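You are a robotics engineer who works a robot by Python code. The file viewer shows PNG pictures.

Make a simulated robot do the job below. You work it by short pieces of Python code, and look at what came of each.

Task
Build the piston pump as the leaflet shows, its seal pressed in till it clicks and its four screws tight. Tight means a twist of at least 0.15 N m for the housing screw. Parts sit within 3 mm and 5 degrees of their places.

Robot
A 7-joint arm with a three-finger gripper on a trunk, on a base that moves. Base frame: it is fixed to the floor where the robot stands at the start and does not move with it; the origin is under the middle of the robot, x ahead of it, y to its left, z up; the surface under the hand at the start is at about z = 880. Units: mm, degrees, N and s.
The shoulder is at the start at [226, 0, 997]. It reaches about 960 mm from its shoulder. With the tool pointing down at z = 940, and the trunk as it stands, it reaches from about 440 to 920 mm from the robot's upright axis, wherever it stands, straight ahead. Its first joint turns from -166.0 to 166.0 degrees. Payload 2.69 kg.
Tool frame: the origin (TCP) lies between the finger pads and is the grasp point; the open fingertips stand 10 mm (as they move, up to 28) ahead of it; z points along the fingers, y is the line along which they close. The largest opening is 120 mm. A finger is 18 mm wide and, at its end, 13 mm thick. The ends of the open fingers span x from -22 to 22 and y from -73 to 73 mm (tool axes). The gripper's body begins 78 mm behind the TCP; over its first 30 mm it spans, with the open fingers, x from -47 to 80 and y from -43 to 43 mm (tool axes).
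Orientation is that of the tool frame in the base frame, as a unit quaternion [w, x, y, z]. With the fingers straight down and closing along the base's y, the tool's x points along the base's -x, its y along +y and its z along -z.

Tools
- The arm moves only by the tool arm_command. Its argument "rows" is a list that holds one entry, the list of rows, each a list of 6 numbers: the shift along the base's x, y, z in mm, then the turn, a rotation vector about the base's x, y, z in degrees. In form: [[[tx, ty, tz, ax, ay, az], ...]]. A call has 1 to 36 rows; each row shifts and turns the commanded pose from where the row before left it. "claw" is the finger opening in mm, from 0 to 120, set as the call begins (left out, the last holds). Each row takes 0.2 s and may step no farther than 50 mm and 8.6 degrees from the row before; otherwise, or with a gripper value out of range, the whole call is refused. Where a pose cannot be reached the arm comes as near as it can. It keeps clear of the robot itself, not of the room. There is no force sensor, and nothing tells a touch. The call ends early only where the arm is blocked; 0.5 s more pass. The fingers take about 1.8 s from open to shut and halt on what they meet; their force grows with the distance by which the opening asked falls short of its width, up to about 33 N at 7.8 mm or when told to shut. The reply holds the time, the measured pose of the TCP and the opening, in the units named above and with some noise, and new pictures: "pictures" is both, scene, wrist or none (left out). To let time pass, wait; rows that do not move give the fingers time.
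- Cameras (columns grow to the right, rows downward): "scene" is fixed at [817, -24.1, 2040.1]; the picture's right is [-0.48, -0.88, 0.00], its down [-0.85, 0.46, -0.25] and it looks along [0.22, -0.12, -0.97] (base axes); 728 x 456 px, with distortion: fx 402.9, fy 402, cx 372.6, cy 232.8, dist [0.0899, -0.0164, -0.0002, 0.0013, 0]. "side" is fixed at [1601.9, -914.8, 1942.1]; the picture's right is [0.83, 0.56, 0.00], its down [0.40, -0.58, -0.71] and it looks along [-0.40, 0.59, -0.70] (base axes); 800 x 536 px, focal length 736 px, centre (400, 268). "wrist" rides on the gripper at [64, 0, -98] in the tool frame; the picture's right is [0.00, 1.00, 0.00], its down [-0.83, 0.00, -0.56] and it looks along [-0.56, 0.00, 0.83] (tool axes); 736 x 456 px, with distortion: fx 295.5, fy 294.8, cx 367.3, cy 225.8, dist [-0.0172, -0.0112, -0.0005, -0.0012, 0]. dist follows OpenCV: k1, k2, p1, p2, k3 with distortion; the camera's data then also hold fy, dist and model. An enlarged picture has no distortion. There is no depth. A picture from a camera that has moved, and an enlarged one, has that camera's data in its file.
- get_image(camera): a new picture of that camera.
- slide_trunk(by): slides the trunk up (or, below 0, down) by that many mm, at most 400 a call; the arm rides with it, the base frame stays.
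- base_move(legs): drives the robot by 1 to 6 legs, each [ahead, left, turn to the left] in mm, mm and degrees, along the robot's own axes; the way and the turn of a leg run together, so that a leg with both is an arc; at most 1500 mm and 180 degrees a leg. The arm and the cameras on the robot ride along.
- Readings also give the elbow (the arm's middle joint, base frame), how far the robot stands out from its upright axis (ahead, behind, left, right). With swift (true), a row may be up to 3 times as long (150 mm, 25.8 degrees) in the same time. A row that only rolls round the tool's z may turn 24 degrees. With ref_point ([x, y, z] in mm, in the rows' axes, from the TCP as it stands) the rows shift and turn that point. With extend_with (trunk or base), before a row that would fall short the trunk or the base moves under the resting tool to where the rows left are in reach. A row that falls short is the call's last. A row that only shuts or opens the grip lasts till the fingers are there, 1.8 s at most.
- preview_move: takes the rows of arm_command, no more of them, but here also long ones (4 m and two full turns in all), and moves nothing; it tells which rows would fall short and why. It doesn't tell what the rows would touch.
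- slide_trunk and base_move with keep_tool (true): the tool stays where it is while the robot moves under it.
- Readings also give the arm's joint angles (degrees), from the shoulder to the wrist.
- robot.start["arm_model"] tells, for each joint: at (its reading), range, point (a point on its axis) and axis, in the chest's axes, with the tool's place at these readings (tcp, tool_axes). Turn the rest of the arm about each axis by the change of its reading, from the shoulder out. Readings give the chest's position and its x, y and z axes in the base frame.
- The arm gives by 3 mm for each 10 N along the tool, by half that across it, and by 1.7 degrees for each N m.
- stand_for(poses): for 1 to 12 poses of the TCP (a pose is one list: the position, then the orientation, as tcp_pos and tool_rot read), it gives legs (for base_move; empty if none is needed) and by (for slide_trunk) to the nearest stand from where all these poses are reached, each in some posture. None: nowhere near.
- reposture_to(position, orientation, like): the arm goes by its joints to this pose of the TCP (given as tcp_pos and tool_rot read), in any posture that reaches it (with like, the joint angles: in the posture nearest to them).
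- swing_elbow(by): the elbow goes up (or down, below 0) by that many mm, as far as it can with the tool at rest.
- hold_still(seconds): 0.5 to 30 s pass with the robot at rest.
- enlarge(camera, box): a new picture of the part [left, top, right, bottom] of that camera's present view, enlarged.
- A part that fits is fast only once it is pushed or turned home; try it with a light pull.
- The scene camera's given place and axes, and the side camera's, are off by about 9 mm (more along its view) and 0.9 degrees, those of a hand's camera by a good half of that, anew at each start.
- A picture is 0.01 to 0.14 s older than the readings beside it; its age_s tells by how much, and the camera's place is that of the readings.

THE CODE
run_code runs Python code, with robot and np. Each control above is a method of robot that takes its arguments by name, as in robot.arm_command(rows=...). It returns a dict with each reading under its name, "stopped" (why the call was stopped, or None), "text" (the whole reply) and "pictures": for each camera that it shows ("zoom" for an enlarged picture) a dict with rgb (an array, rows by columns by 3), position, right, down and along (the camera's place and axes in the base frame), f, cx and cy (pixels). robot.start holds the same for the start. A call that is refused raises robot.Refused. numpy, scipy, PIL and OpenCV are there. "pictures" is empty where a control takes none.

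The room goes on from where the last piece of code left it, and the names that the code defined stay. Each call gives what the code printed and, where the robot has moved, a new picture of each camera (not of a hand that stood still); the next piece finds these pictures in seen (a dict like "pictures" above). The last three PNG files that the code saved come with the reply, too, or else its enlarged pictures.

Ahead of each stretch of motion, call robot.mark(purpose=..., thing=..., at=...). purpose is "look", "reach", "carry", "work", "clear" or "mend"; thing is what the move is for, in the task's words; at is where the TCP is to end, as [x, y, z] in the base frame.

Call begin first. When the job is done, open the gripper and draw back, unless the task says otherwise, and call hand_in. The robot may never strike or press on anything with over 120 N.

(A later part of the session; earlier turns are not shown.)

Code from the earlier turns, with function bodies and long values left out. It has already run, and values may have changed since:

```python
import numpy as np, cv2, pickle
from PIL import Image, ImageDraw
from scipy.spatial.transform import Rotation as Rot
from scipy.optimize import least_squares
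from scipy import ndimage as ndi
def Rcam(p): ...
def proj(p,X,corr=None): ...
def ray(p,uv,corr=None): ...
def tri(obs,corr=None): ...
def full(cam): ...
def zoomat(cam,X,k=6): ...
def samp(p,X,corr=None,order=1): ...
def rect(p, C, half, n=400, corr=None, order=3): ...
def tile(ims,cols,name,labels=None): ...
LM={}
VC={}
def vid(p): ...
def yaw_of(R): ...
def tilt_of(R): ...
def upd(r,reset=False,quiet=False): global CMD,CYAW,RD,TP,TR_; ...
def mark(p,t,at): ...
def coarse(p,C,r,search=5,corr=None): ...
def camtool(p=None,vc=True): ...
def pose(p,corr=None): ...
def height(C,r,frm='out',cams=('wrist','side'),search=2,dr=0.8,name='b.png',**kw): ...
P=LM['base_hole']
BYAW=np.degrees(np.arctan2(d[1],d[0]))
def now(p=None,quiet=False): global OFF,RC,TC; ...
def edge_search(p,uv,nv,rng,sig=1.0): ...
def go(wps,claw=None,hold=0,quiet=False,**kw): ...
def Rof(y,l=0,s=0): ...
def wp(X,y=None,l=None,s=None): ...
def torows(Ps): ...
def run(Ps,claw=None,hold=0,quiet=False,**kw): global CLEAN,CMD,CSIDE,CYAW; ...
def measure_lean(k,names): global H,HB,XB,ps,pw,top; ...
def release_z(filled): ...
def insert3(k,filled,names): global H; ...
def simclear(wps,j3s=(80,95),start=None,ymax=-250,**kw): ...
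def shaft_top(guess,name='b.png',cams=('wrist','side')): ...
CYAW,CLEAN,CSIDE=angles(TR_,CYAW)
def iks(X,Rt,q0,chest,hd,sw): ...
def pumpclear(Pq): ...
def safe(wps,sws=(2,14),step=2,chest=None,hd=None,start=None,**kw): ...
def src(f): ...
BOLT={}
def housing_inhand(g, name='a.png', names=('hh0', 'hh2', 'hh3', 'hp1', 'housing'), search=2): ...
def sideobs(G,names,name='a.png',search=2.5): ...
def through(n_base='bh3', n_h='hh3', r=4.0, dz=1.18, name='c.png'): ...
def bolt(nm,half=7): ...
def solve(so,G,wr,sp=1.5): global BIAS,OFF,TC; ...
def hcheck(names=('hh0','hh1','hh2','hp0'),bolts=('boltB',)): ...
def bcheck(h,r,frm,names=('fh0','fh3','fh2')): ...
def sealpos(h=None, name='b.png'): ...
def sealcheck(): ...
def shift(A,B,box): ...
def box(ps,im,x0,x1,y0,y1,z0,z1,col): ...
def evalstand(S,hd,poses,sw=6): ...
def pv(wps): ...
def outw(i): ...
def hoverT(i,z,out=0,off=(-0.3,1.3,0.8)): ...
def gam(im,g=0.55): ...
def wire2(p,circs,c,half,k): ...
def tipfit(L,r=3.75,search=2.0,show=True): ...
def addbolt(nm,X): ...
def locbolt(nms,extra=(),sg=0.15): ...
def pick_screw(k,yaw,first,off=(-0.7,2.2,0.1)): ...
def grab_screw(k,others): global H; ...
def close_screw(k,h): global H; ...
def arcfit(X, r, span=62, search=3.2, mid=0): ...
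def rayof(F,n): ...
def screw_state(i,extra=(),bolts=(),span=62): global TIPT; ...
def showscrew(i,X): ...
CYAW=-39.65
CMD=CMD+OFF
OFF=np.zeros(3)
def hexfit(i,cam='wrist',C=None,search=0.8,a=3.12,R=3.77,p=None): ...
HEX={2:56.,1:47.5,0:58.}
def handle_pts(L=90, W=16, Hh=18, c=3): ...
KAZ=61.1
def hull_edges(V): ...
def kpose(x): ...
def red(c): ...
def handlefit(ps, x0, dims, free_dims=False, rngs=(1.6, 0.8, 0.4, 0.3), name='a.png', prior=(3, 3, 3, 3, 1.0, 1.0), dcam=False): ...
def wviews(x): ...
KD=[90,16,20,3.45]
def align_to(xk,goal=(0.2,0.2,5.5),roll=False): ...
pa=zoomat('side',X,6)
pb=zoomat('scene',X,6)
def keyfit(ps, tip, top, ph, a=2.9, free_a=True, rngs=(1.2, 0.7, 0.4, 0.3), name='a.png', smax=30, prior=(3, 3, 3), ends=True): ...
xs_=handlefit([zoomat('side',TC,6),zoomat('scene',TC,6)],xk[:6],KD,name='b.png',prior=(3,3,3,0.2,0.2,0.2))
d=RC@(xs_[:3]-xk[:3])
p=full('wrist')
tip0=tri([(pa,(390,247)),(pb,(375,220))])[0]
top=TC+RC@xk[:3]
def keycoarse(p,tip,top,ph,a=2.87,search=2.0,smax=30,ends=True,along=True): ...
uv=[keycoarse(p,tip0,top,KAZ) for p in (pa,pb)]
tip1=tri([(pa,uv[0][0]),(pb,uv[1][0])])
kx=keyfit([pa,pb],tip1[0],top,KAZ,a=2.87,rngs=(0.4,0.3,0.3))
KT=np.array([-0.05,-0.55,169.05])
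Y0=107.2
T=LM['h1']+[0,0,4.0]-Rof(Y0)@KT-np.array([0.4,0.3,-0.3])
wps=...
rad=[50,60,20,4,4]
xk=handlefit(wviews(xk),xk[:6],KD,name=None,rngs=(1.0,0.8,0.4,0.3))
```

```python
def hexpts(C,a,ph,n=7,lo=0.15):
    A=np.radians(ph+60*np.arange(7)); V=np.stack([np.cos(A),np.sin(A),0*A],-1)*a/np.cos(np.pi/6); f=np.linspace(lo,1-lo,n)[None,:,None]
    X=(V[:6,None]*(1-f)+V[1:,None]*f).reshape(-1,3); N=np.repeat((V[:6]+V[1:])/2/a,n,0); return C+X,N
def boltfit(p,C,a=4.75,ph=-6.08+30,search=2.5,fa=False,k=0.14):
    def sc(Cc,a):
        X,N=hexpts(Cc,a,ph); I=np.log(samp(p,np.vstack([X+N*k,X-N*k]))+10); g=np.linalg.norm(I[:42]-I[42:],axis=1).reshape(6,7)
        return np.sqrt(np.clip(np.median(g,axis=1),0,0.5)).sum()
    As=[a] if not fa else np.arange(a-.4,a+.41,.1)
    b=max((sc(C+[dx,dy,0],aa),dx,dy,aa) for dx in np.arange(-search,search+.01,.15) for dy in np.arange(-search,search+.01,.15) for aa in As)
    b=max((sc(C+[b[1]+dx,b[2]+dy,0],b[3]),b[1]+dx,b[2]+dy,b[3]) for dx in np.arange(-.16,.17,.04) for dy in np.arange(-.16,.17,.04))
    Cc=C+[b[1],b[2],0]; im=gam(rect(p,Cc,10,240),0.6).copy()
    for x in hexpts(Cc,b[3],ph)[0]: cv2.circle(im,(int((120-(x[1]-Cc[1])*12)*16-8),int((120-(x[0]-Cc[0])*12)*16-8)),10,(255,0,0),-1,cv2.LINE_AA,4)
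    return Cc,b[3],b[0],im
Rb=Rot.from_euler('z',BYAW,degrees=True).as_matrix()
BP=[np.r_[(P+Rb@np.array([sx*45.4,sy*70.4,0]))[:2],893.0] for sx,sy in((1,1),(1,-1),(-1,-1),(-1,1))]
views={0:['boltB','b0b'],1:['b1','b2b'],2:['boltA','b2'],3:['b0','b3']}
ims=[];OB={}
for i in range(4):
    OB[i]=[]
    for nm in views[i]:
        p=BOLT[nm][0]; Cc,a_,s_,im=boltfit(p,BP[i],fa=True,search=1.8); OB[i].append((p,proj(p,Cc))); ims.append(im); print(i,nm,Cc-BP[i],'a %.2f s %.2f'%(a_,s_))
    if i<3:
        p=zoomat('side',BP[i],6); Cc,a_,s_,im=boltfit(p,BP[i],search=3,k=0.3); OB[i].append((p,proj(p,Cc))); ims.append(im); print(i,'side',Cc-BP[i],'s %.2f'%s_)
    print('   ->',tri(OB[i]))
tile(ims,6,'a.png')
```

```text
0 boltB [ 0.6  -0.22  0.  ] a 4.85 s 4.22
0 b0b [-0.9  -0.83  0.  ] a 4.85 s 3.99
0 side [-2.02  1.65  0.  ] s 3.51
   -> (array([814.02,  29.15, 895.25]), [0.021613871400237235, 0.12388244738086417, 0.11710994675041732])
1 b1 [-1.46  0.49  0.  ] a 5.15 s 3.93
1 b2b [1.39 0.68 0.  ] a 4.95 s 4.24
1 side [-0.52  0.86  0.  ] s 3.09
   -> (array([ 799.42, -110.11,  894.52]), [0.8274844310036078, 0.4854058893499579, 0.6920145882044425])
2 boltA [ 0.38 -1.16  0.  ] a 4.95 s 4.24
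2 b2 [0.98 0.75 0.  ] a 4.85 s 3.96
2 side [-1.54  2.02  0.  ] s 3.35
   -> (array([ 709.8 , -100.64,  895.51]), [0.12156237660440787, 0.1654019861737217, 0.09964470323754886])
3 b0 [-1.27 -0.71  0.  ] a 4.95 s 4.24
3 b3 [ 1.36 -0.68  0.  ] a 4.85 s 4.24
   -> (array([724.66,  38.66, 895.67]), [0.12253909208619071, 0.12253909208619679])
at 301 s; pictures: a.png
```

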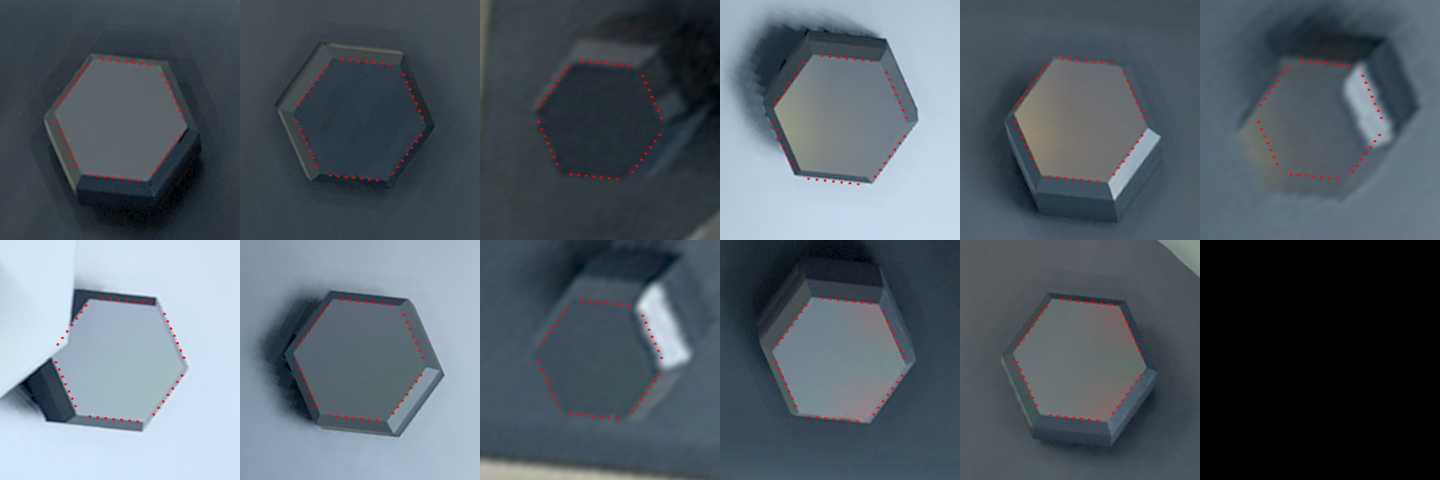

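```python
BP=[np.r_[(P+Rb@np.array([sx*45.0,sy*70.0,0]))[:2],895.5] for sx,sy in((1,1),(1,-1),(-1,-1),(-1,1))]
MASK=np.zeros((456,736),np.uint8)
cv2.fillPoly(MASK,[np.array([(352,97),(382,97),(392,112),(392,149),(419,151),(440,198),(470,210),(545,390),(640,420),(660,456),(120,456),(190,415),(275,255),(300,232),(320,180),(343,177),(343,112)])],1)
MASK=cv2.dilate(MASK,np.ones((3,3),np.uint8))
def seen_w(X,r,p=None):
    p=p or full('wrist'); o,R=pose(p); a=np.linspace(0,2*np.pi,10,endpoint=False); Y=X+r*np.stack([np.cos(a),np.sin(a),0*a],-1); uv=proj(p,Y); n=0
    for y,u in zip(Y,uv):
        if not(4<u[0]<732 and 4<u[1]<440) or MASK[int(u[1]),int(u[0])]: continue
        ok=True
        for z,rr in((1010,38.5),(970,38.5),(935,38.5),(1034,25.5),(1043,22.5),(1064,7)):
            if z>y[2] and np.hypot(*((o+(y-o)*(z-o[2])/(y[2]-o[2]))-P)[:2])<rr: ok=False
        if y[2]<930:
            q=Rb.T@((o+(y-o)*(932-o[2])/(y[2]-o[2]))-P)
            if max(abs(q[0]),abs(q[1]))<52 and abs(q[0])+abs(q[1])<96: ok=False
        n+=ok
    return n/10
def boltfit2(p,C,search=3.0,ph=-6.08+30,k=0.16):
    X1,N=hexpts(np.zeros(3),4.83,ph); X2,_=hexpts(np.array([0,0,-0.85]),5.68,ph); S_=np.vstack([X1+N*k,X1-N*k,X2+N*k,X2-N*k])
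    def sc(D):
        I=np.log(samp(p,C+D[:,None,:]+S_[None])+10).reshape(len(D),4,6,7,3)
        g=np.median(np.linalg.norm(I[:,0::2]-I[:,1::2],axis=-1),axis=-1); return np.sqrt(np.clip(g,0,0.4)).sum((1,2))
    g=np.arange(-search,search+.01,.15); D=np.array([[a,b,0] for a in g for b in g]); d=D[sc(D).argmax()]
    g=np.arange(-.18,.19,.03); D=d+np.array([[a,b,0] for a in g for b in g]); s=sc(D); d=D[s.argmax()]
    im=gam(rect(p,C+d,10,240),0.6).copy()
    for x in X1: cv2.circle(im,(int((120-x[1]*12)*16-8),int((120-x[0]*12)*16-8)),10,(255,0,0),-1,cv2.LINE_AA,4)
    return C+d,s.max(),im
HZ={i:945.1 for i in range(4)}; HSIG={i:0.35 for i in range(4)}
def keyloc(skip=None,name='b.png',search=3.0,zs=0.9,quiet=False):
    # place the hand from bolts and screw heads; the height's prior comes from the readings
    p0=full('wrist'); VC.pop(vid(p0),None); T0,_=camtool(p0,vc=False); VC[vid(p0)]=np.r_[Rcam(p0).T@(TP+KB-T0),0,0,0]
    globals()['TC'],globals()['RC']=camtool(p0); wr=[];ims=[];lab=[]
    for i in range(4):
        if seen_w(BP[i],6.3,p0)>=0.7:
            p=zoomat('wrist',BP[i],6); Cc,s,im=boltfit2(p,BP[i],search); o,_=pose(p); ims.append(im); lab.append('b%d %.1f %.2f %.2f'%(i,s,*(Cc-BP[i])[:2]))
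            if s>3.6: wr.append(((o,(Cc-o)/np.linalg.norm(Cc-o),BP[i]),0.1))
    for i in range(4):
        X=LM['h%d'%i]
        if i!=skip and seen_w(X,4.6,p0)>=0.9:
            p=zoomat('wrist',X,6)
            try:
                C=X+(np.mean([(o+d*(Y[2]-o[2])/d[2])-Y for (o,d,Y),_ in wr],0) if wr else 0)
                if not wr: C=coarse(p,C,6.4,search)
                Cc,ph_,im,_=hexfit(i,C=C,p=p,search=0.8 if wr else 1.2); o,_=pose(p); ims.append(cv2.resize(im,(240,240))); lab.append('h%d ph%d %.2f %.2f'%(i,ph_,*(Cc-X)[:2]))
                wr.append(((o,(Cc-o)/np.linalg.norm(Cc-o),X),HSIG[i])); HSEEN[i]=(p,Cc,ph_)
            except Exception as e_: print('head',i,e_)
    if name and ims: tile(ims,len(ims),name,lab)
    def f(x):
        r=[x/np.array([1.2,1.2,zs])]
        for (o,d,X),s_ in wr:
            e=X-(o+x); r.append((e-d*(e@d))/s_)
        return np.concatenate(r)
    s=least_squares(f,np.zeros(3),loss='soft_l1'); VC[vid(p0)][:3]+=Rcam(p0).T@s.x; now(p0,quiet=True); sd=np.sqrt(np.diag(np.linalg.inv(s.jac.T@s.jac)))
    if not quiet: print(lab,'| TC',TC,'yaw %.2f'%yaw_of(RC),'tilt',tilt_of(RC),'OFF',OFF,'bias',TC-TP,'sd',sd,'res %.1f'%(abs(s.fun[3:]).max() if wr else -1))
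    return len(wr)
KB=np.array([1.0,-1.3,0.2]); HSEEN={}
keyloc(skip=1)
tip=TC+RC@KT; print('tip by the hand camera - socket',tip-LM['h1'])
def sidetip(i,name='a.png',along=True,search=2.0):
    tip=TC+RC@KT; top=TC+RC@xk[:3]; p=zoomat('side',LM['h%d'%i],6); ph=yaw_of(RC)-xk[3]
    uv,dl,dz=keycoarse(p,tip,top,ph,a=2.9,search=search,smax=25,along=along)
    o,_=pose(p); e=o-tip; e[2]=0; e/=np.linalg.norm(e); l=np.cross([0,0,1],e); t2=tip+l*dl+[0,0,dz]
    print('side: tip seen %.2f to the right, %.2f higher; l in tool'%(dl,dz),(RC.T@l)[:2].round(2))
    if name:
        A=np.radians(ph+60*np.arange(6)); V=np.stack([np.cos(A),np.sin(A),0*A],-1)*3.35
        im=wire2(p,[(LM['h%d'%i],3.77),(LM['h%d'%i],6.5)],LM['h%d'%i],40,6); c=proj(p,LM['h%d'%i])
        for v_ in V:
            for s_ in (0,3,6,9,12):
                x=(proj(p,t2+v_+(top-tip)/165*s_)-c)*6+240-.5; cv2.circle(im,(int(x[0]*16),int(x[1]*16)),20,(255,255,0),-1,cv2.LINE_AA,4)
        Image.fromarray(im).save(name)
    return dl,dz,l,e
r_=sidetip(1)
```

```text
head 2 wrist offset -0.30 0.05 phase 57 score 40.8
['b1 7.3 -0.84 -0.09', 'b2 7.2 -0.75 0.00', 'h2 ph57 -1.10 0.00'] | TC [ 796.83  -81.77 1117.62] yaw 107.52 tilt [-0.32 -0.09] OFF [-0.81 -0.43 -0.83] bias [ 1.83 -1.27  0.32] sd [0.11 0.1  0.45] res 0.8
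tip by the hand camera - socket [-2.15 -0.99  3.47]
side: tip seen -0.20 to the right, -0.90 higher; l in tool [-0.45 -0.89]
at 301 s; pictures: b.png, a.png
```

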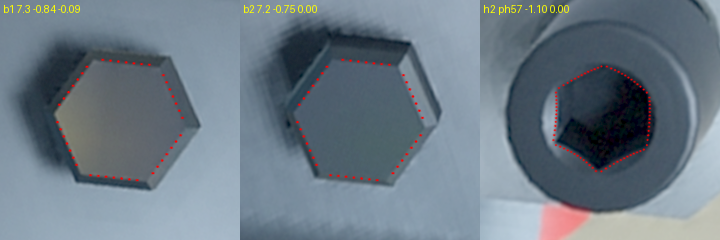

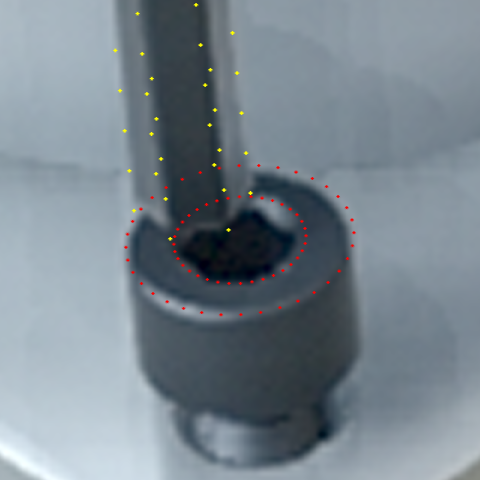

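```python
KT=np.array([0.03,-0.4,169.05]); KB=np.array([1.5,-1.3,0.3])
e=LM['h1']-(TC+RC@KT)
run(np.array([wp(CMD+[e[0],e[1],-1.0]),wp(CMD+[e[0],e[1],e[2]+1.0])]),quiet=True)
keyloc(skip=1); print('tip - socket',TC+RC@KT-LM['h1'])
r_=sidetip(1,along=False,search=1.0)
```

```text
head 2 wrist offset -0.60 0.20 phase 56 score 39.4
['b1 7.3 2.10 0.00', 'b2 7.2 1.86 0.09', 'h2 ph56 1.38 0.25'] | TC [ 799.98  -79.86 1116.44] yaw 107.48 tilt [-0.26 -0.04] OFF [0.07 0.37 0.46] bias [-0.62 -1.26 -0.46] sd [0.13 0.09 0.48] res 1.1
tip - socket [1.05 0.94 2.29]
side: tip seen 0.05 to the right, 0.00 higher; l in tool [-0.44 -0.9 ]
at 302 s; pictures: scene, wrist, side, b.png, a.png
```

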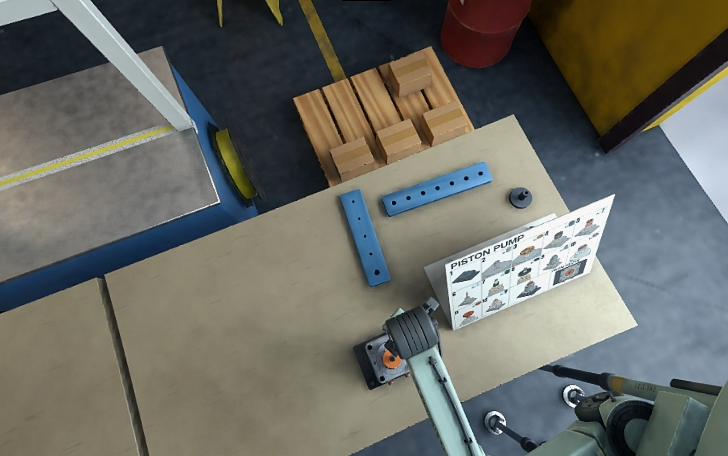

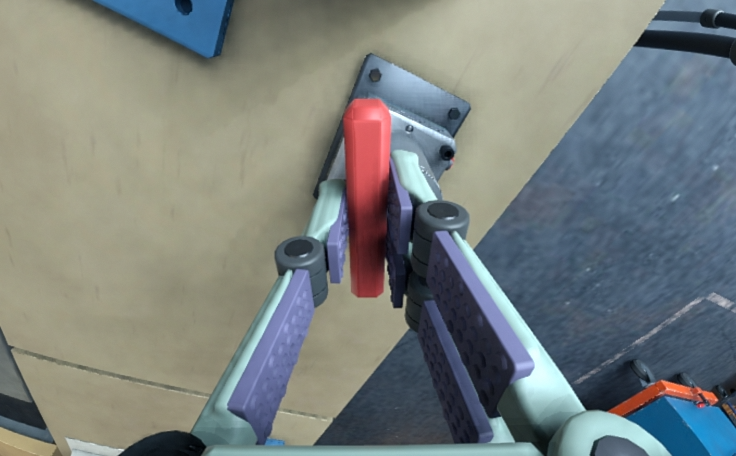

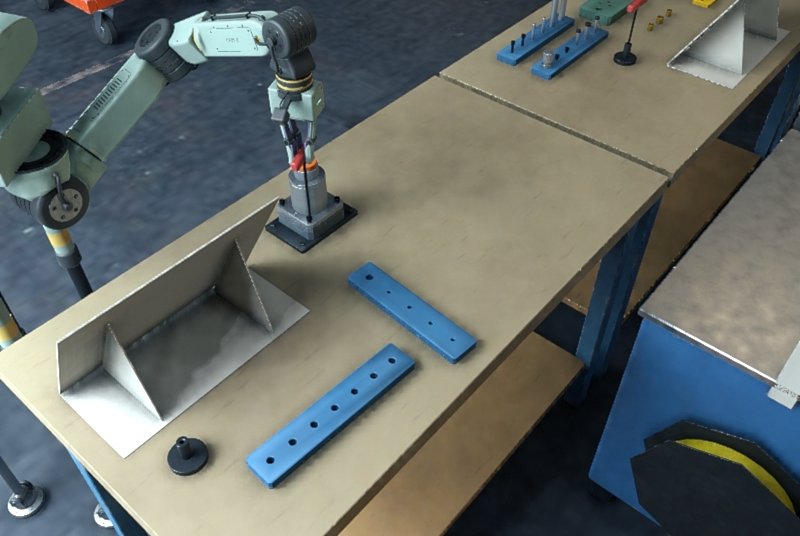

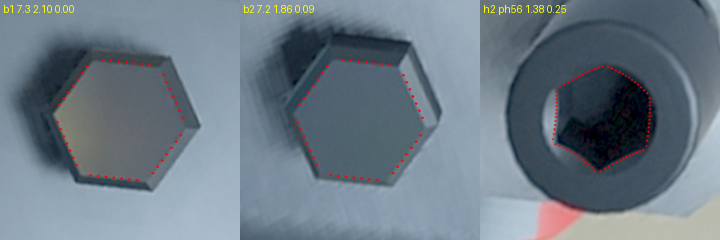

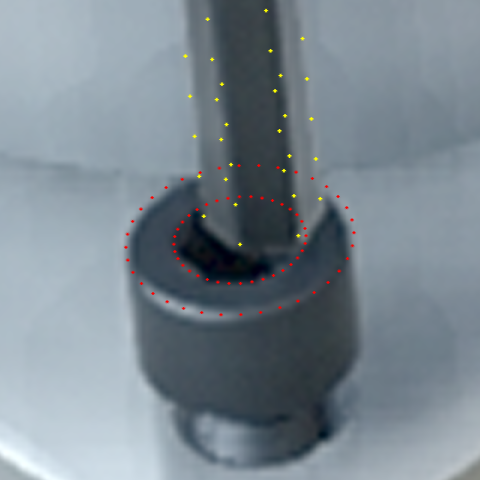

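```python
mark('work','housing screw',np.r_[LM['h1'][:2],1110])
A=CMD+[-0.95,-0.8,-1.0]
run(np.array([wp(A),wp(A+[0,0,-1.2]),wp(A+[0,0,-2.5]),wp(A+[0,0,-3.8])]),quiet=True)
keyloc(skip=1); print('tip - socket',TC+RC@KT-LM['h1'],'commanded depth',CMD[2]-KT[2]-LM['h1'][2])
r_=sidetip(1,along=False,search=1.0)
```

```text
head 2 wrist offset -0.60 0.35 phase 56 score 41.5
['b1 7.3 0.96 -0.60', 'b2 7.2 0.48 -0.48', 'h2 ph56 0.12 -0.19'] | TC [ 799.17  -80.19 1111.1 ] yaw 107.56 tilt [-0.41 -0.15] OFF [ 0.22  0.84 -0.08] bias [ 0.47 -0.59 -1.2 ] sd [0.13 0.1  0.5 ] res 0.7
tip - socket [-0.18  0.3  -3.05] commanded depth -2.971097566019239
side: tip seen -0.15 to the right, 0.00 higher; l in tool [-0.44 -0.9 ]
at 303 s; pictures: scene, wrist, side, b.png, a.png
```

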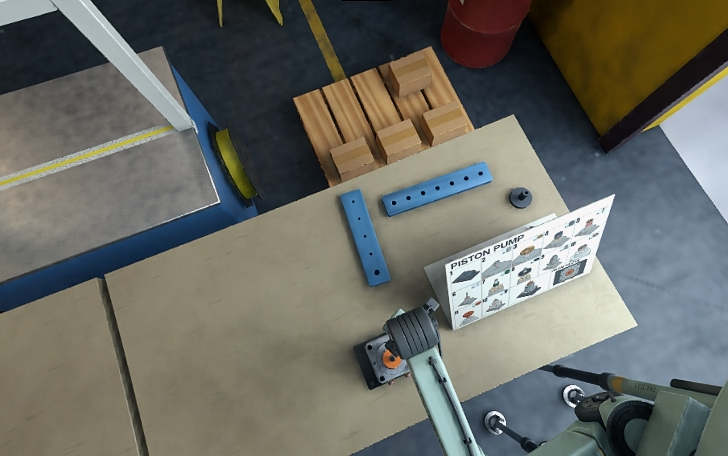

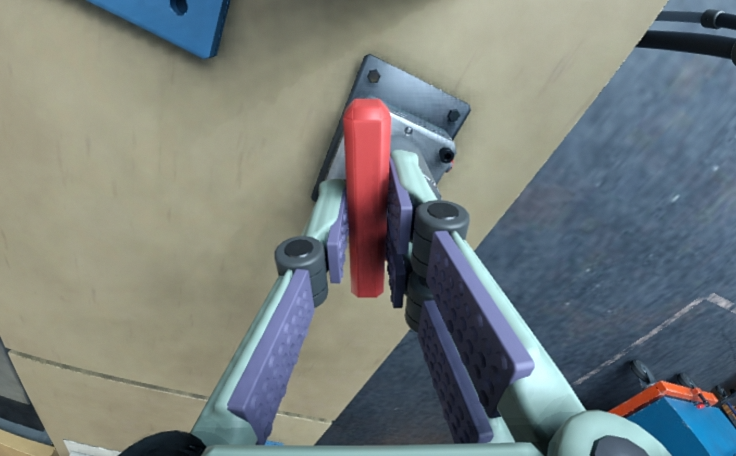

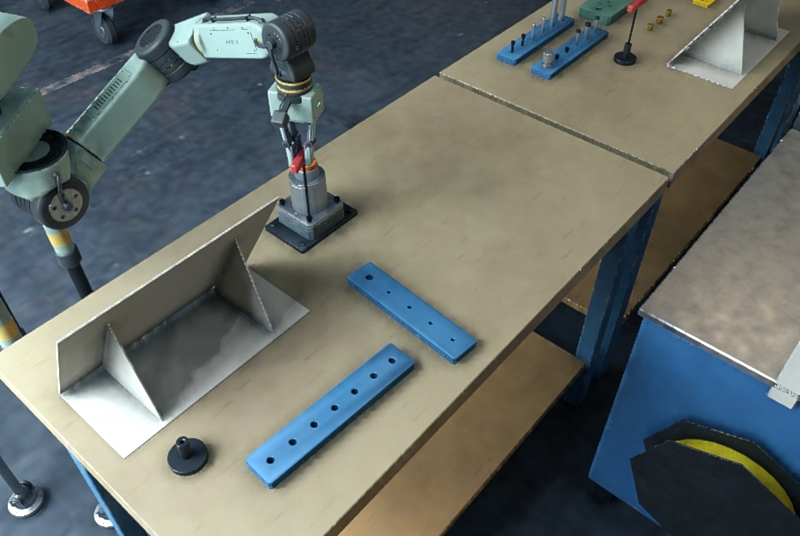

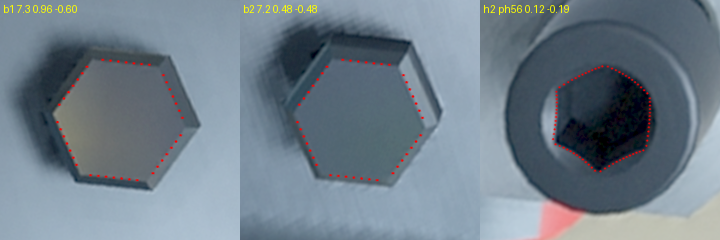

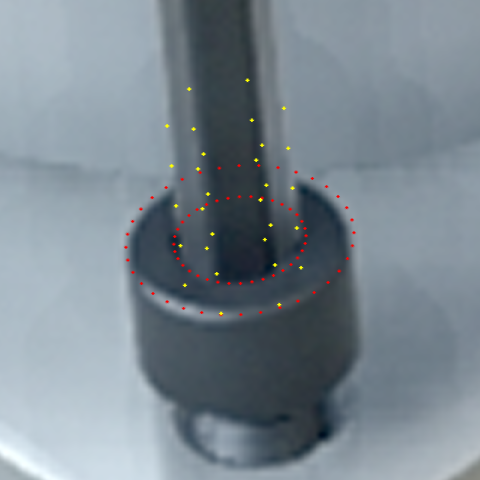

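```python
def headz(i,name=None,ref=None):
    # height of the head's upper rim, from the side camera
    X=LM['h%d'%i]; p=zoomat('side',np.r_[X[:2],940],6); o,_=pose(p); e=o-X; e[2]=0; e/=np.linalg.norm(e); l=np.cross([0,0,1],e)
    a=np.radians(np.linspace(-50,50,31)); z=np.arange(930,949,0.05); R_=6.3*(np.cos(a)[:,None]*e+np.sin(a)[:,None]*l)
    I=samp(p,np.r_[X[:2],0]+R_[None]+z[:,None,None]*np.array([0,0,1.]),order=3).mean((1,2))
    hp=ndi.gaussian_filter1d(I,4)-ndi.gaussian_filter1d(I,20); m=(z>938.5)&(z<946.8); k=np.where(m)[0][hp[m].argmax()]
    if name: Image.fromarray(wire2(p,[(np.r_[X[:2],z[k]],6.3)],np.r_[X[:2],941],40,6)).save(name)
    return z[k],hp[k]
def roll(deg,step=24.0,hold=0,quiet=True):
    # a pure roll about the tool's axis; below 0 is clockwise from above
    a=abs(deg); n=int(np.ceil(a/step-1e-9))
    if a>60: n=int(np.ceil((a+step)/step)); w=np.r_[0.5,np.ones(n-2),0.5]
    else: w=np.ones(n)
    ys=CYAW+np.sign(deg)*np.cumsum(w/w.sum()*a)
    return run(np.array([wp(CMD,y) for y in ys]),hold=hold,quiet=quiet)
def keystate(i,name='b.png',side='a.png'):
    global xk
    keyloc(skip=i,name=name); x_=handlefit(wviews(xk)[:2],xk[:6],KD,name=None,rngs=(1.6,0.8,0.4,0.3))
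    s='yaw cmd %.1f real %.2f lag %.2f | twist in grip %.2f | opening %.1f | j7 %.1f | tip-head0 %s'%(CYAW,yaw_of(RC),(yaw_of(RC)-CYAW+180)%360-180,x_[3]+0.14,RD['grip_width'],RD['joint angles'][6],(TC+RC@KT-np.r_[LM['h%d'%i][:2],945.1]).round(2))
    if i!=3: z,c=headz(i,side); s+=' | head rim z %.2f (%.1f)'%(z,c)
    print(s); return x_
print([headz(i) for i in (0,1,2)])
run(np.array([wp(CMD+[0,-0.1,-1.6]),wp(CMD+[0,-0.1,-3.2])]),quiet=True)
x_=keystate(1); TURN={1:0}
roll(-90); TURN[1]+=90
x_=keystate(1)
```

```text
[(np.float64(944.8999999999864), np.float32(7.9868946)), (np.float64(944.8999999999864), np.float32(16.853668)), (np.float64(944.8499999999865), np.float32(16.937943))]
head 2 wrist offset -0.55 0.20 phase 56 score 40.6
['b1 7.2 1.59 -0.36', 'b2 7.2 1.17 -0.06', 'h2 ph56 0.83 -0.01'] | TC [ 798.86  -81.03 1110.  ] yaw 107.52 tilt [-0.32  0.1 ] OFF [-0.09  0.1   2.02] bias [-0.14 -0.93 -1.  ] sd [0.13 0.15 0.49] res 1.3
handle in tool [-0.56  0.03  3.87 -0.14  0.27  0.34] dims [90.   16.   20.    3.45] mad 0.011
yaw cmd 107.2 real 107.52 lag 0.32 | twist in grip 0.00 | opening 16.1 | j7 -113.6 | tip-head0 [-0.23  0.19 -4.15] | head rim z 944.90 (17.1)
head 2 wrist offset -0.40 0.30 phase 58 score 41.8
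['b1 7.1 1.26 -0.09', 'h2 ph58 0.86 0.21'] | TC [ 799.6   -81.04 1110.21] yaw 17.45 tilt [-0.14 -0.02] OFF [0.65 0.08 2.23] bias [ 0.4  -1.24 -0.39] sd [0.2  0.1  0.94] res 0.5
handle in tool [-0.64 -0.1   3.81 -0.26  0.44 -0.1 ] dims [90.   16.   20.    3.45] mad 0.011
yaw cmd 17.2 real 17.45 lag 0.25 | twist in grip -0.12 | opening 16.1 | j7 -26.0 | tip-head0 [ 0.73 -0.66 -3.94] | head rim z 944.65 (17.1)
at 305 s; pictures: scene, wrist, side, b.png, a.png
```

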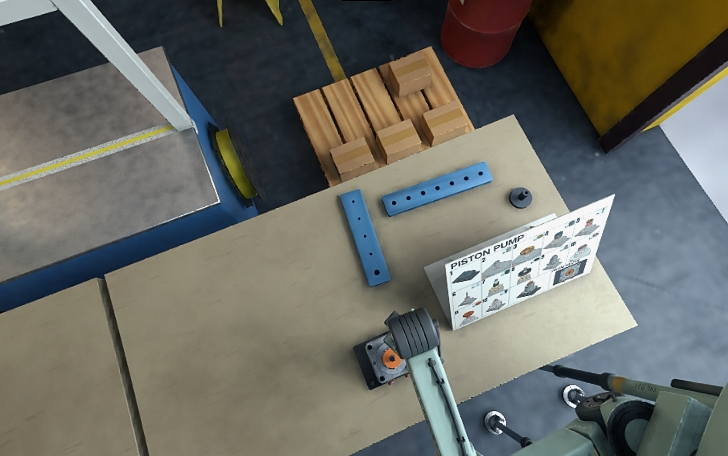

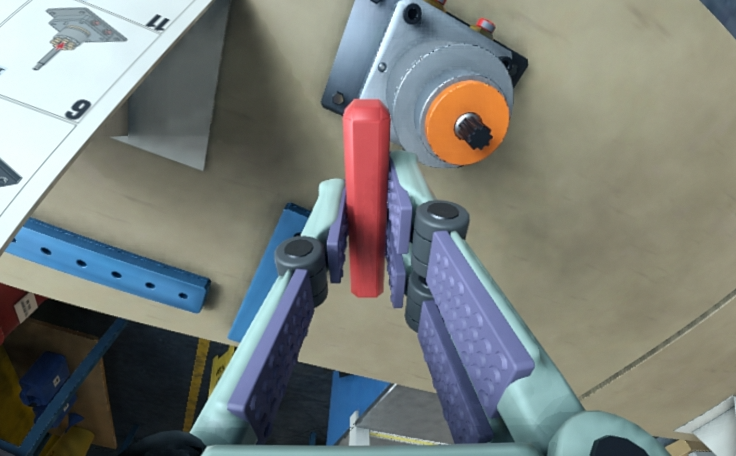

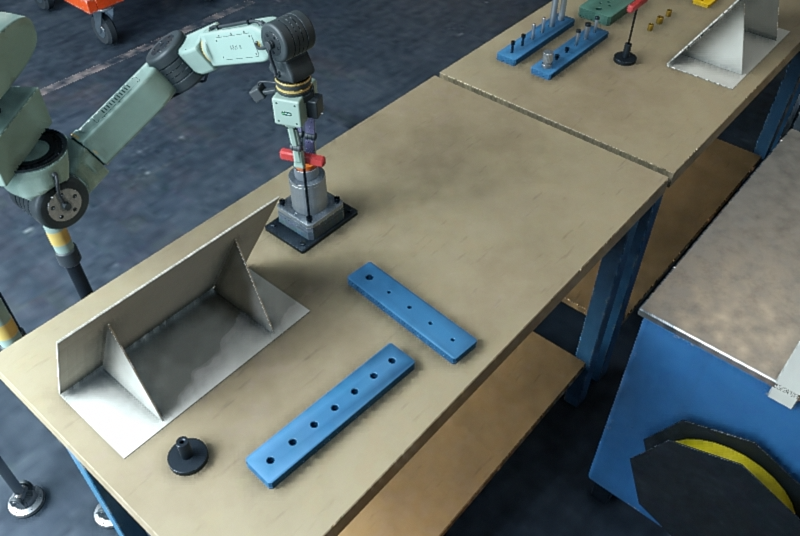

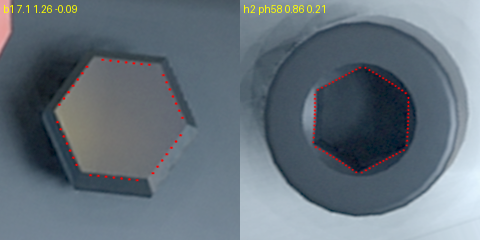

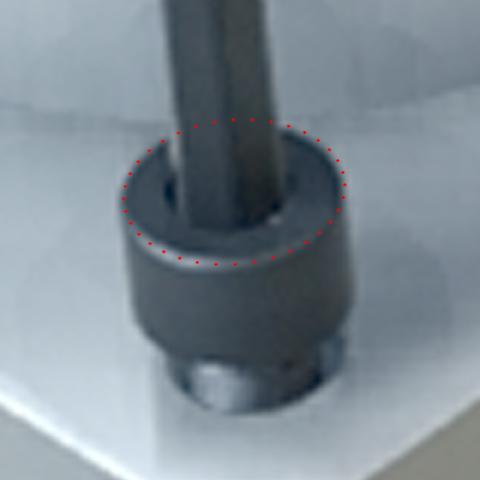

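```python
try:
    r3=hexfit(3,search=1.2); Image.fromarray(r3[2]).save('c.png')
except Exception as e_: print(e_)
roll(-188); TURN[1]+=188
x_=keystate(1)
print(RD["joints allow a turn about the tool's z of"])
```

```text
head 3 wrist offset -0.00 0.35 phase 15 score 20.5
head 0 wrist offset -0.40 -0.00 phase 58 score 30.8
['b0 6.4 1.56 0.57', 'b1 7.2 1.68 0.78', 'h0 ph58 1.22 0.67'] | TC [ 798.68  -81.52 1109.13] yaw -170.50 tilt [0.03 0.13] OFF [-0.27 -0.39  1.15] bias [-0.02 -2.02  0.73] sd [0.1  0.08 0.3 ] res 1.1
handle in tool [-0.46  0.01  3.59 -0.25 -0.01  0.13] dims [90.   16.   20.    3.45] mad 0.013
yaw cmd -170.8 real -170.50 lag 0.30 | twist in grip -0.11 | opening 16.1 | j7 161.2 | tip-head0 [ 0.19  0.1  -5.02] | head rim z 943.95 (18.3)
[10.0, -340.0]
at 307 s; pictures: scene, wrist, side, c.png, b.png, a.png
```

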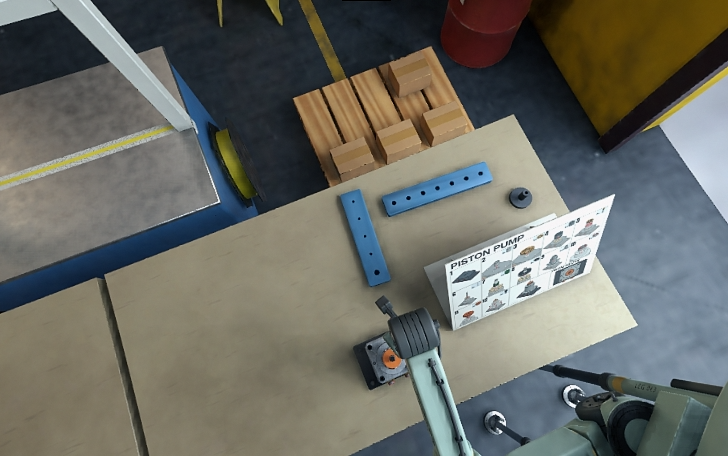

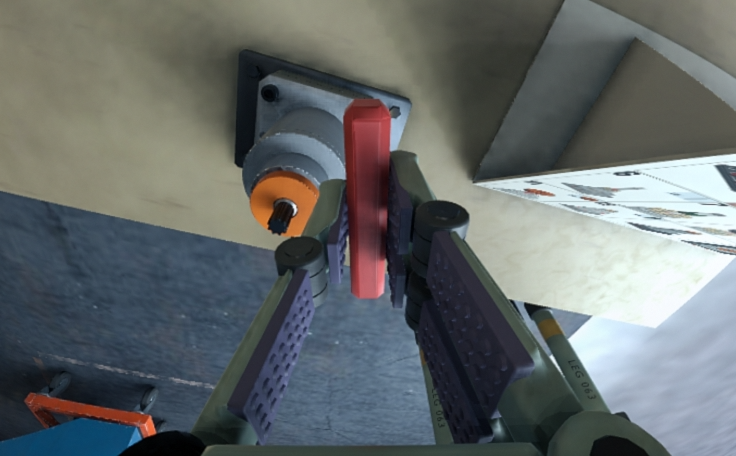

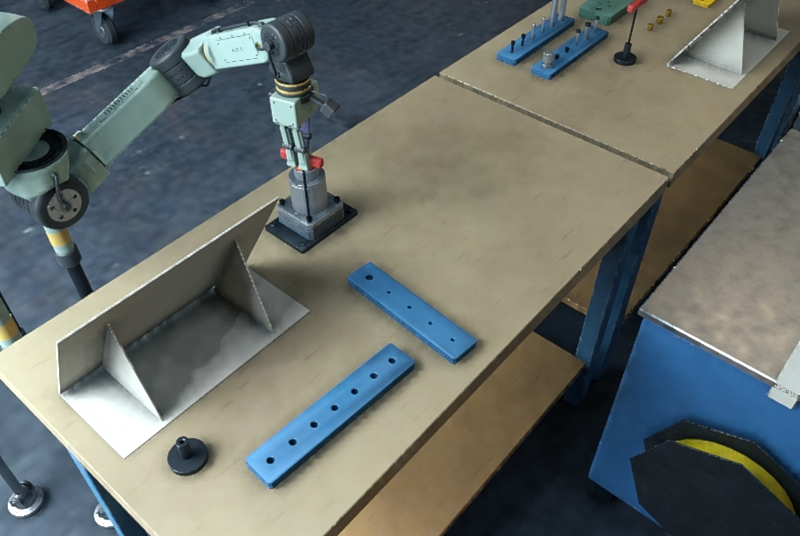

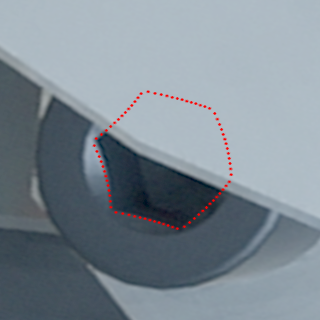

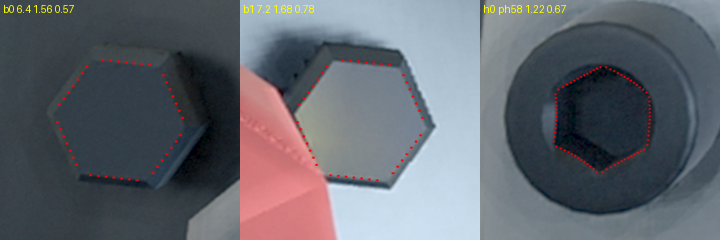

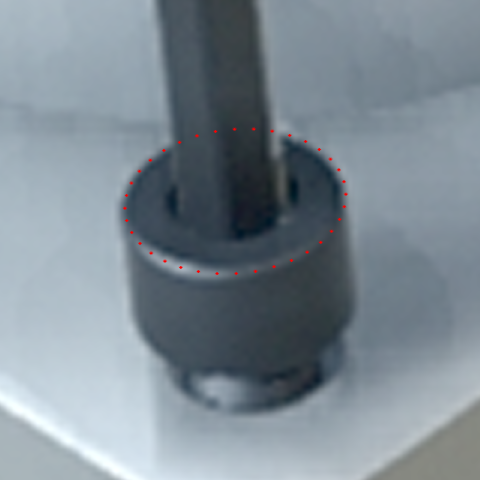

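```python
HEX[3]=15.; HEX[0]=58.; HEX[2]=56.5
def rollrows(y0,deg,X,step=24.0):
    a=abs(deg); n=int(np.ceil(a/step-1e-9))
    if a>60: n=int(np.ceil((a+step)/step)); w=np.r_[0.5,np.ones(n-2),0.5]
    else: w=np.ones(n)
    return [wp(X,y) for y in y0+np.sign(deg)*np.cumsum(w/w.sum()*a)]
def keytip(x_=None):
    x_=xk if x_ is None else x_
    return np.array([KT[0],KT[1],x_[2]+165.05])
xk=x_.copy()
up=CMD+[0,0,7.3]
run(np.array([wp(CMD+[0,0,3.3]),wp(up),wp(up)]+rollrows(CYAW,307.5,up)),quiet=True)
x_=keystate(1,side=None); KT[2]=x_[2]+165.05; xk=x_
LM['h1'][2]=headz(1)[0]+0.2
print('tip - socket',TC+RC@KT-LM['h1'],'CMD',CMD,'by handle',(x_[:3]+kpose(x_)[1][:,2]*165)[:2])
r_=sidetip(1,along=False,search=1.5)
```

```text
head 0 wrist offset -0.15 0.40 phase 59 score 29.6
['b0 6.3 1.14 -0.99', 'b1 7.0 1.23 -1.35', 'b2 7.1 0.75 -1.35', 'h0 ph59 0.89 -0.83'] | TC [ 799.16  -79.39 1114.58] yaw 136.77 tilt [-0.26 -0.23] OFF [ 0.21  1.74 -0.7 ] bias [ 0.26  0.11 -0.62] sd [0.09 0.08 0.26] res 1.3
handle in tool [-0.47  0.01  3.62 -0.17 -0.02  0.14] dims [90.   16.   20.    3.45] mad 0.012
yaw cmd 136.7 real 136.77 lag 0.07 | twist in grip -0.03 | opening 16.1 | j7 -140.7 | tip-head0 [0.14 1.03 0.43] | head rim z 944.00 (18.0)
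tip - socket [0.15 1.03 1.71] CMD [ 798.95  -81.13 1115.28] by handle [-0.53 -0.4 ]
side: tip seen -0.25 to the right, 0.00 higher; l in tool [ 0.05 -1.  ]
at 311 s; pictures: scene, wrist, side, b.png, a.png
```

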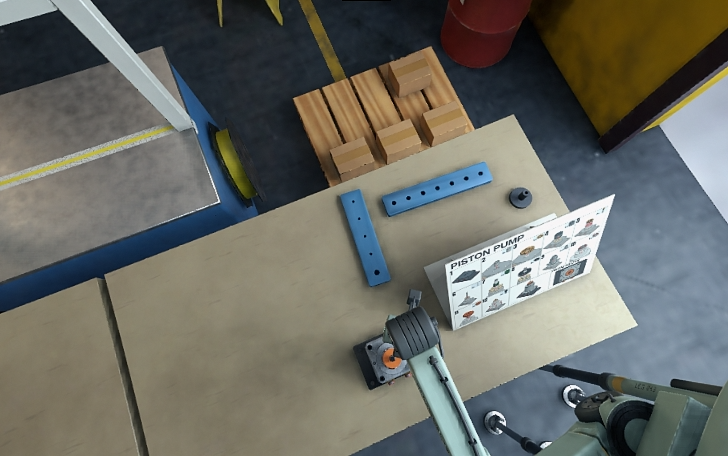

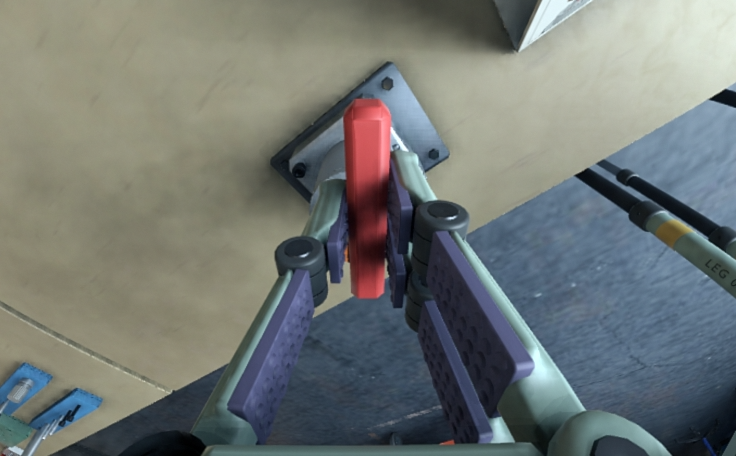

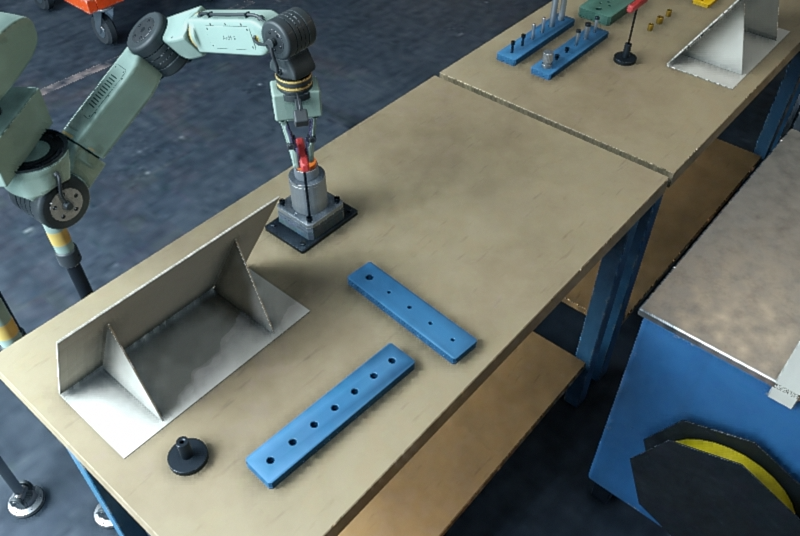

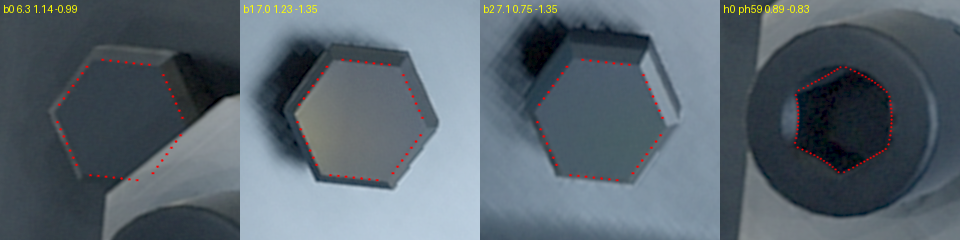

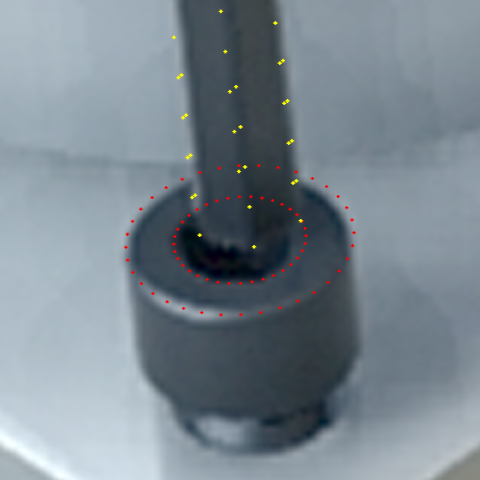

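```python
KT[:2]=[-0.25,-0.25]
def insert_key(i,dxy,depth=3.0,hover=None):
    e=LM['h%d'%i]-(TC+RC@KT); A=CMD+[dxy[0],dxy[1],0]; z1=CMD[2]+e[2]-depth
    zs=np.linspace(A[2],z1,max(4,int(np.ceil((A[2]-z1)/1.3)))+1)[1:]
    run(np.array([wp([A[0],A[1],z]) for z in zs]),quiet=True)
    keyloc(skip=i); e=TC+RC@KT-LM['h%d'%i]; print('tip - socket',e,'CMD',CMD); return e
e=insert_key(1,(0.2,-0.9))
r_=sidetip(1,along=False,search=1.5)
```

```text
head 0 wrist offset -0.15 0.20 phase 0 score 33.6
['b0 6.0 -0.60 -0.99', 'b1 6.9 -0.51 -1.26', 'b2 7.1 -0.96 -1.17', 'h0 ph0 -0.84 -0.94'] | TC [ 799.53  -80.82 1110.12] yaw 136.71 tilt [-0.36 -0.18] OFF [ 0.38  1.21 -0.45] bias [ 2.03 -0.02 -0.38] sd [0.09 0.08 0.27] res 1.3
tip - socket [-0.08 -0.17 -2.74] CMD [ 799.15  -82.03 1110.57]
side: tip seen -0.10 to the right, 0.00 higher; l in tool [ 0.05 -1.  ]
at 312 s; pictures: scene, wrist, side, b.png, a.png
```

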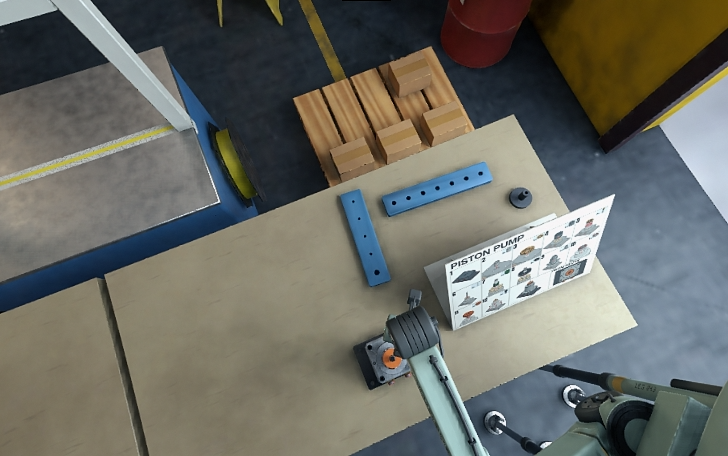

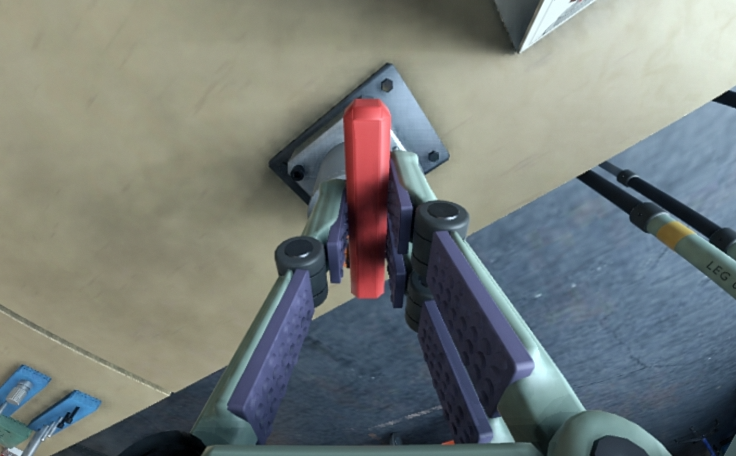

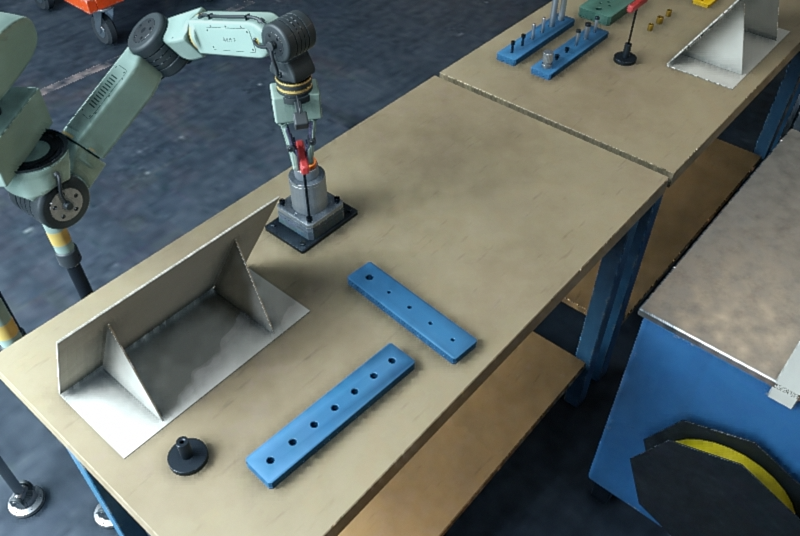

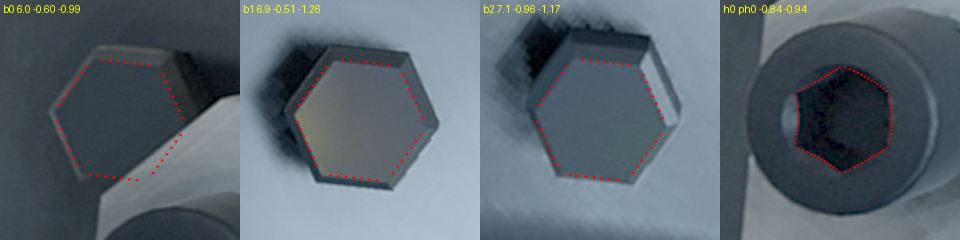

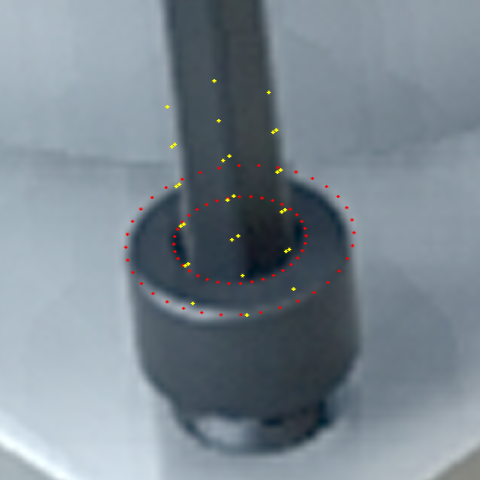

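```python
PLAY=7.5
def stroke(i,yend,back=True):
    # seat the key, turn clockwise to yend; then lift it out and turn back by five flats
    global xk
    e=TC+RC@KT-LM['h%d'%i]; assert e[2]<-1.8,'key not in the socket'
    dn=CMD+[0,0,-4.6-e[2]]; deg=CYAW-yend; Ps=[wp(dn)]+rollrows(CYAW,-deg,dn)
    TURN[i]=TURN.get(i,0)+deg
    if back:
        up=dn+[0,0,4.6+1.9-deg/360*1.25]
        Ps+=[wp(dn,yend),wp((dn+up)/2,yend),wp(up,yend),wp(up,yend)]+rollrows(yend,300+PLAY,up)
    run(np.array(Ps),quiet=True)
    x_=keystate(i,side=None)
    if i!=3: LM['h%d'%i][2]=headz(i)[0]+0.2
    else: LM['h3'][2]-=(deg-PLAY)/360*1.25
    if back:
        KT[2]=x_[2]+165.05; xk=x_; th=(x_[:3]+kpose(x_)[1][:,2]*165)[:2]
        print('tip - socket',TC+RC@KT-LM['h%d'%i],'CMD',CMD,'tip by handle',th,'KT',KT)
    return x_
x_=stroke(1,-170.8)
r_=sidetip(1,along=False,search=1.5)
```

```text
head 0 wrist offset -0.15 0.30 phase 59 score 32.3
['b0 6.2 1.74 0.33', 'b1 7.0 1.83 0.15', 'b2 7.1 1.35 0.24', 'h0 ph59 1.49 0.54'] | TC [ 799.43  -80.73 1113.53] yaw 136.73 tilt [-0.1  -0.25] OFF [ 0.28  1.3  -0.62] bias [-0.27 -1.43 -0.27] sd [0.1  0.09 0.3 ] res 1.4
handle in tool [-0.46  0.13  3.58 -0.16  0.03  0.5 ] dims [90.   16.   20.    3.45] mad 0.011
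yaw cmd 136.7 real 136.73 lag 0.03 | twist in grip -0.02 | opening 16.1 | j7 -141.8 | tip-head0 [ 0.58 -0.28 -0.24] | head rim z 942.95 (18.7)
tip - socket [ 0.58 -0.28  1.75] CMD [ 799.15  -82.03 1114.15] tip by handle [-0.38 -1.32] KT [ -0.25  -0.25 168.63]
side: tip seen 0.70 to the right, 0.00 higher; l in tool [ 0.05 -1.  ]
at 319 s; pictures: scene, wrist, side, b.png, a.png
```

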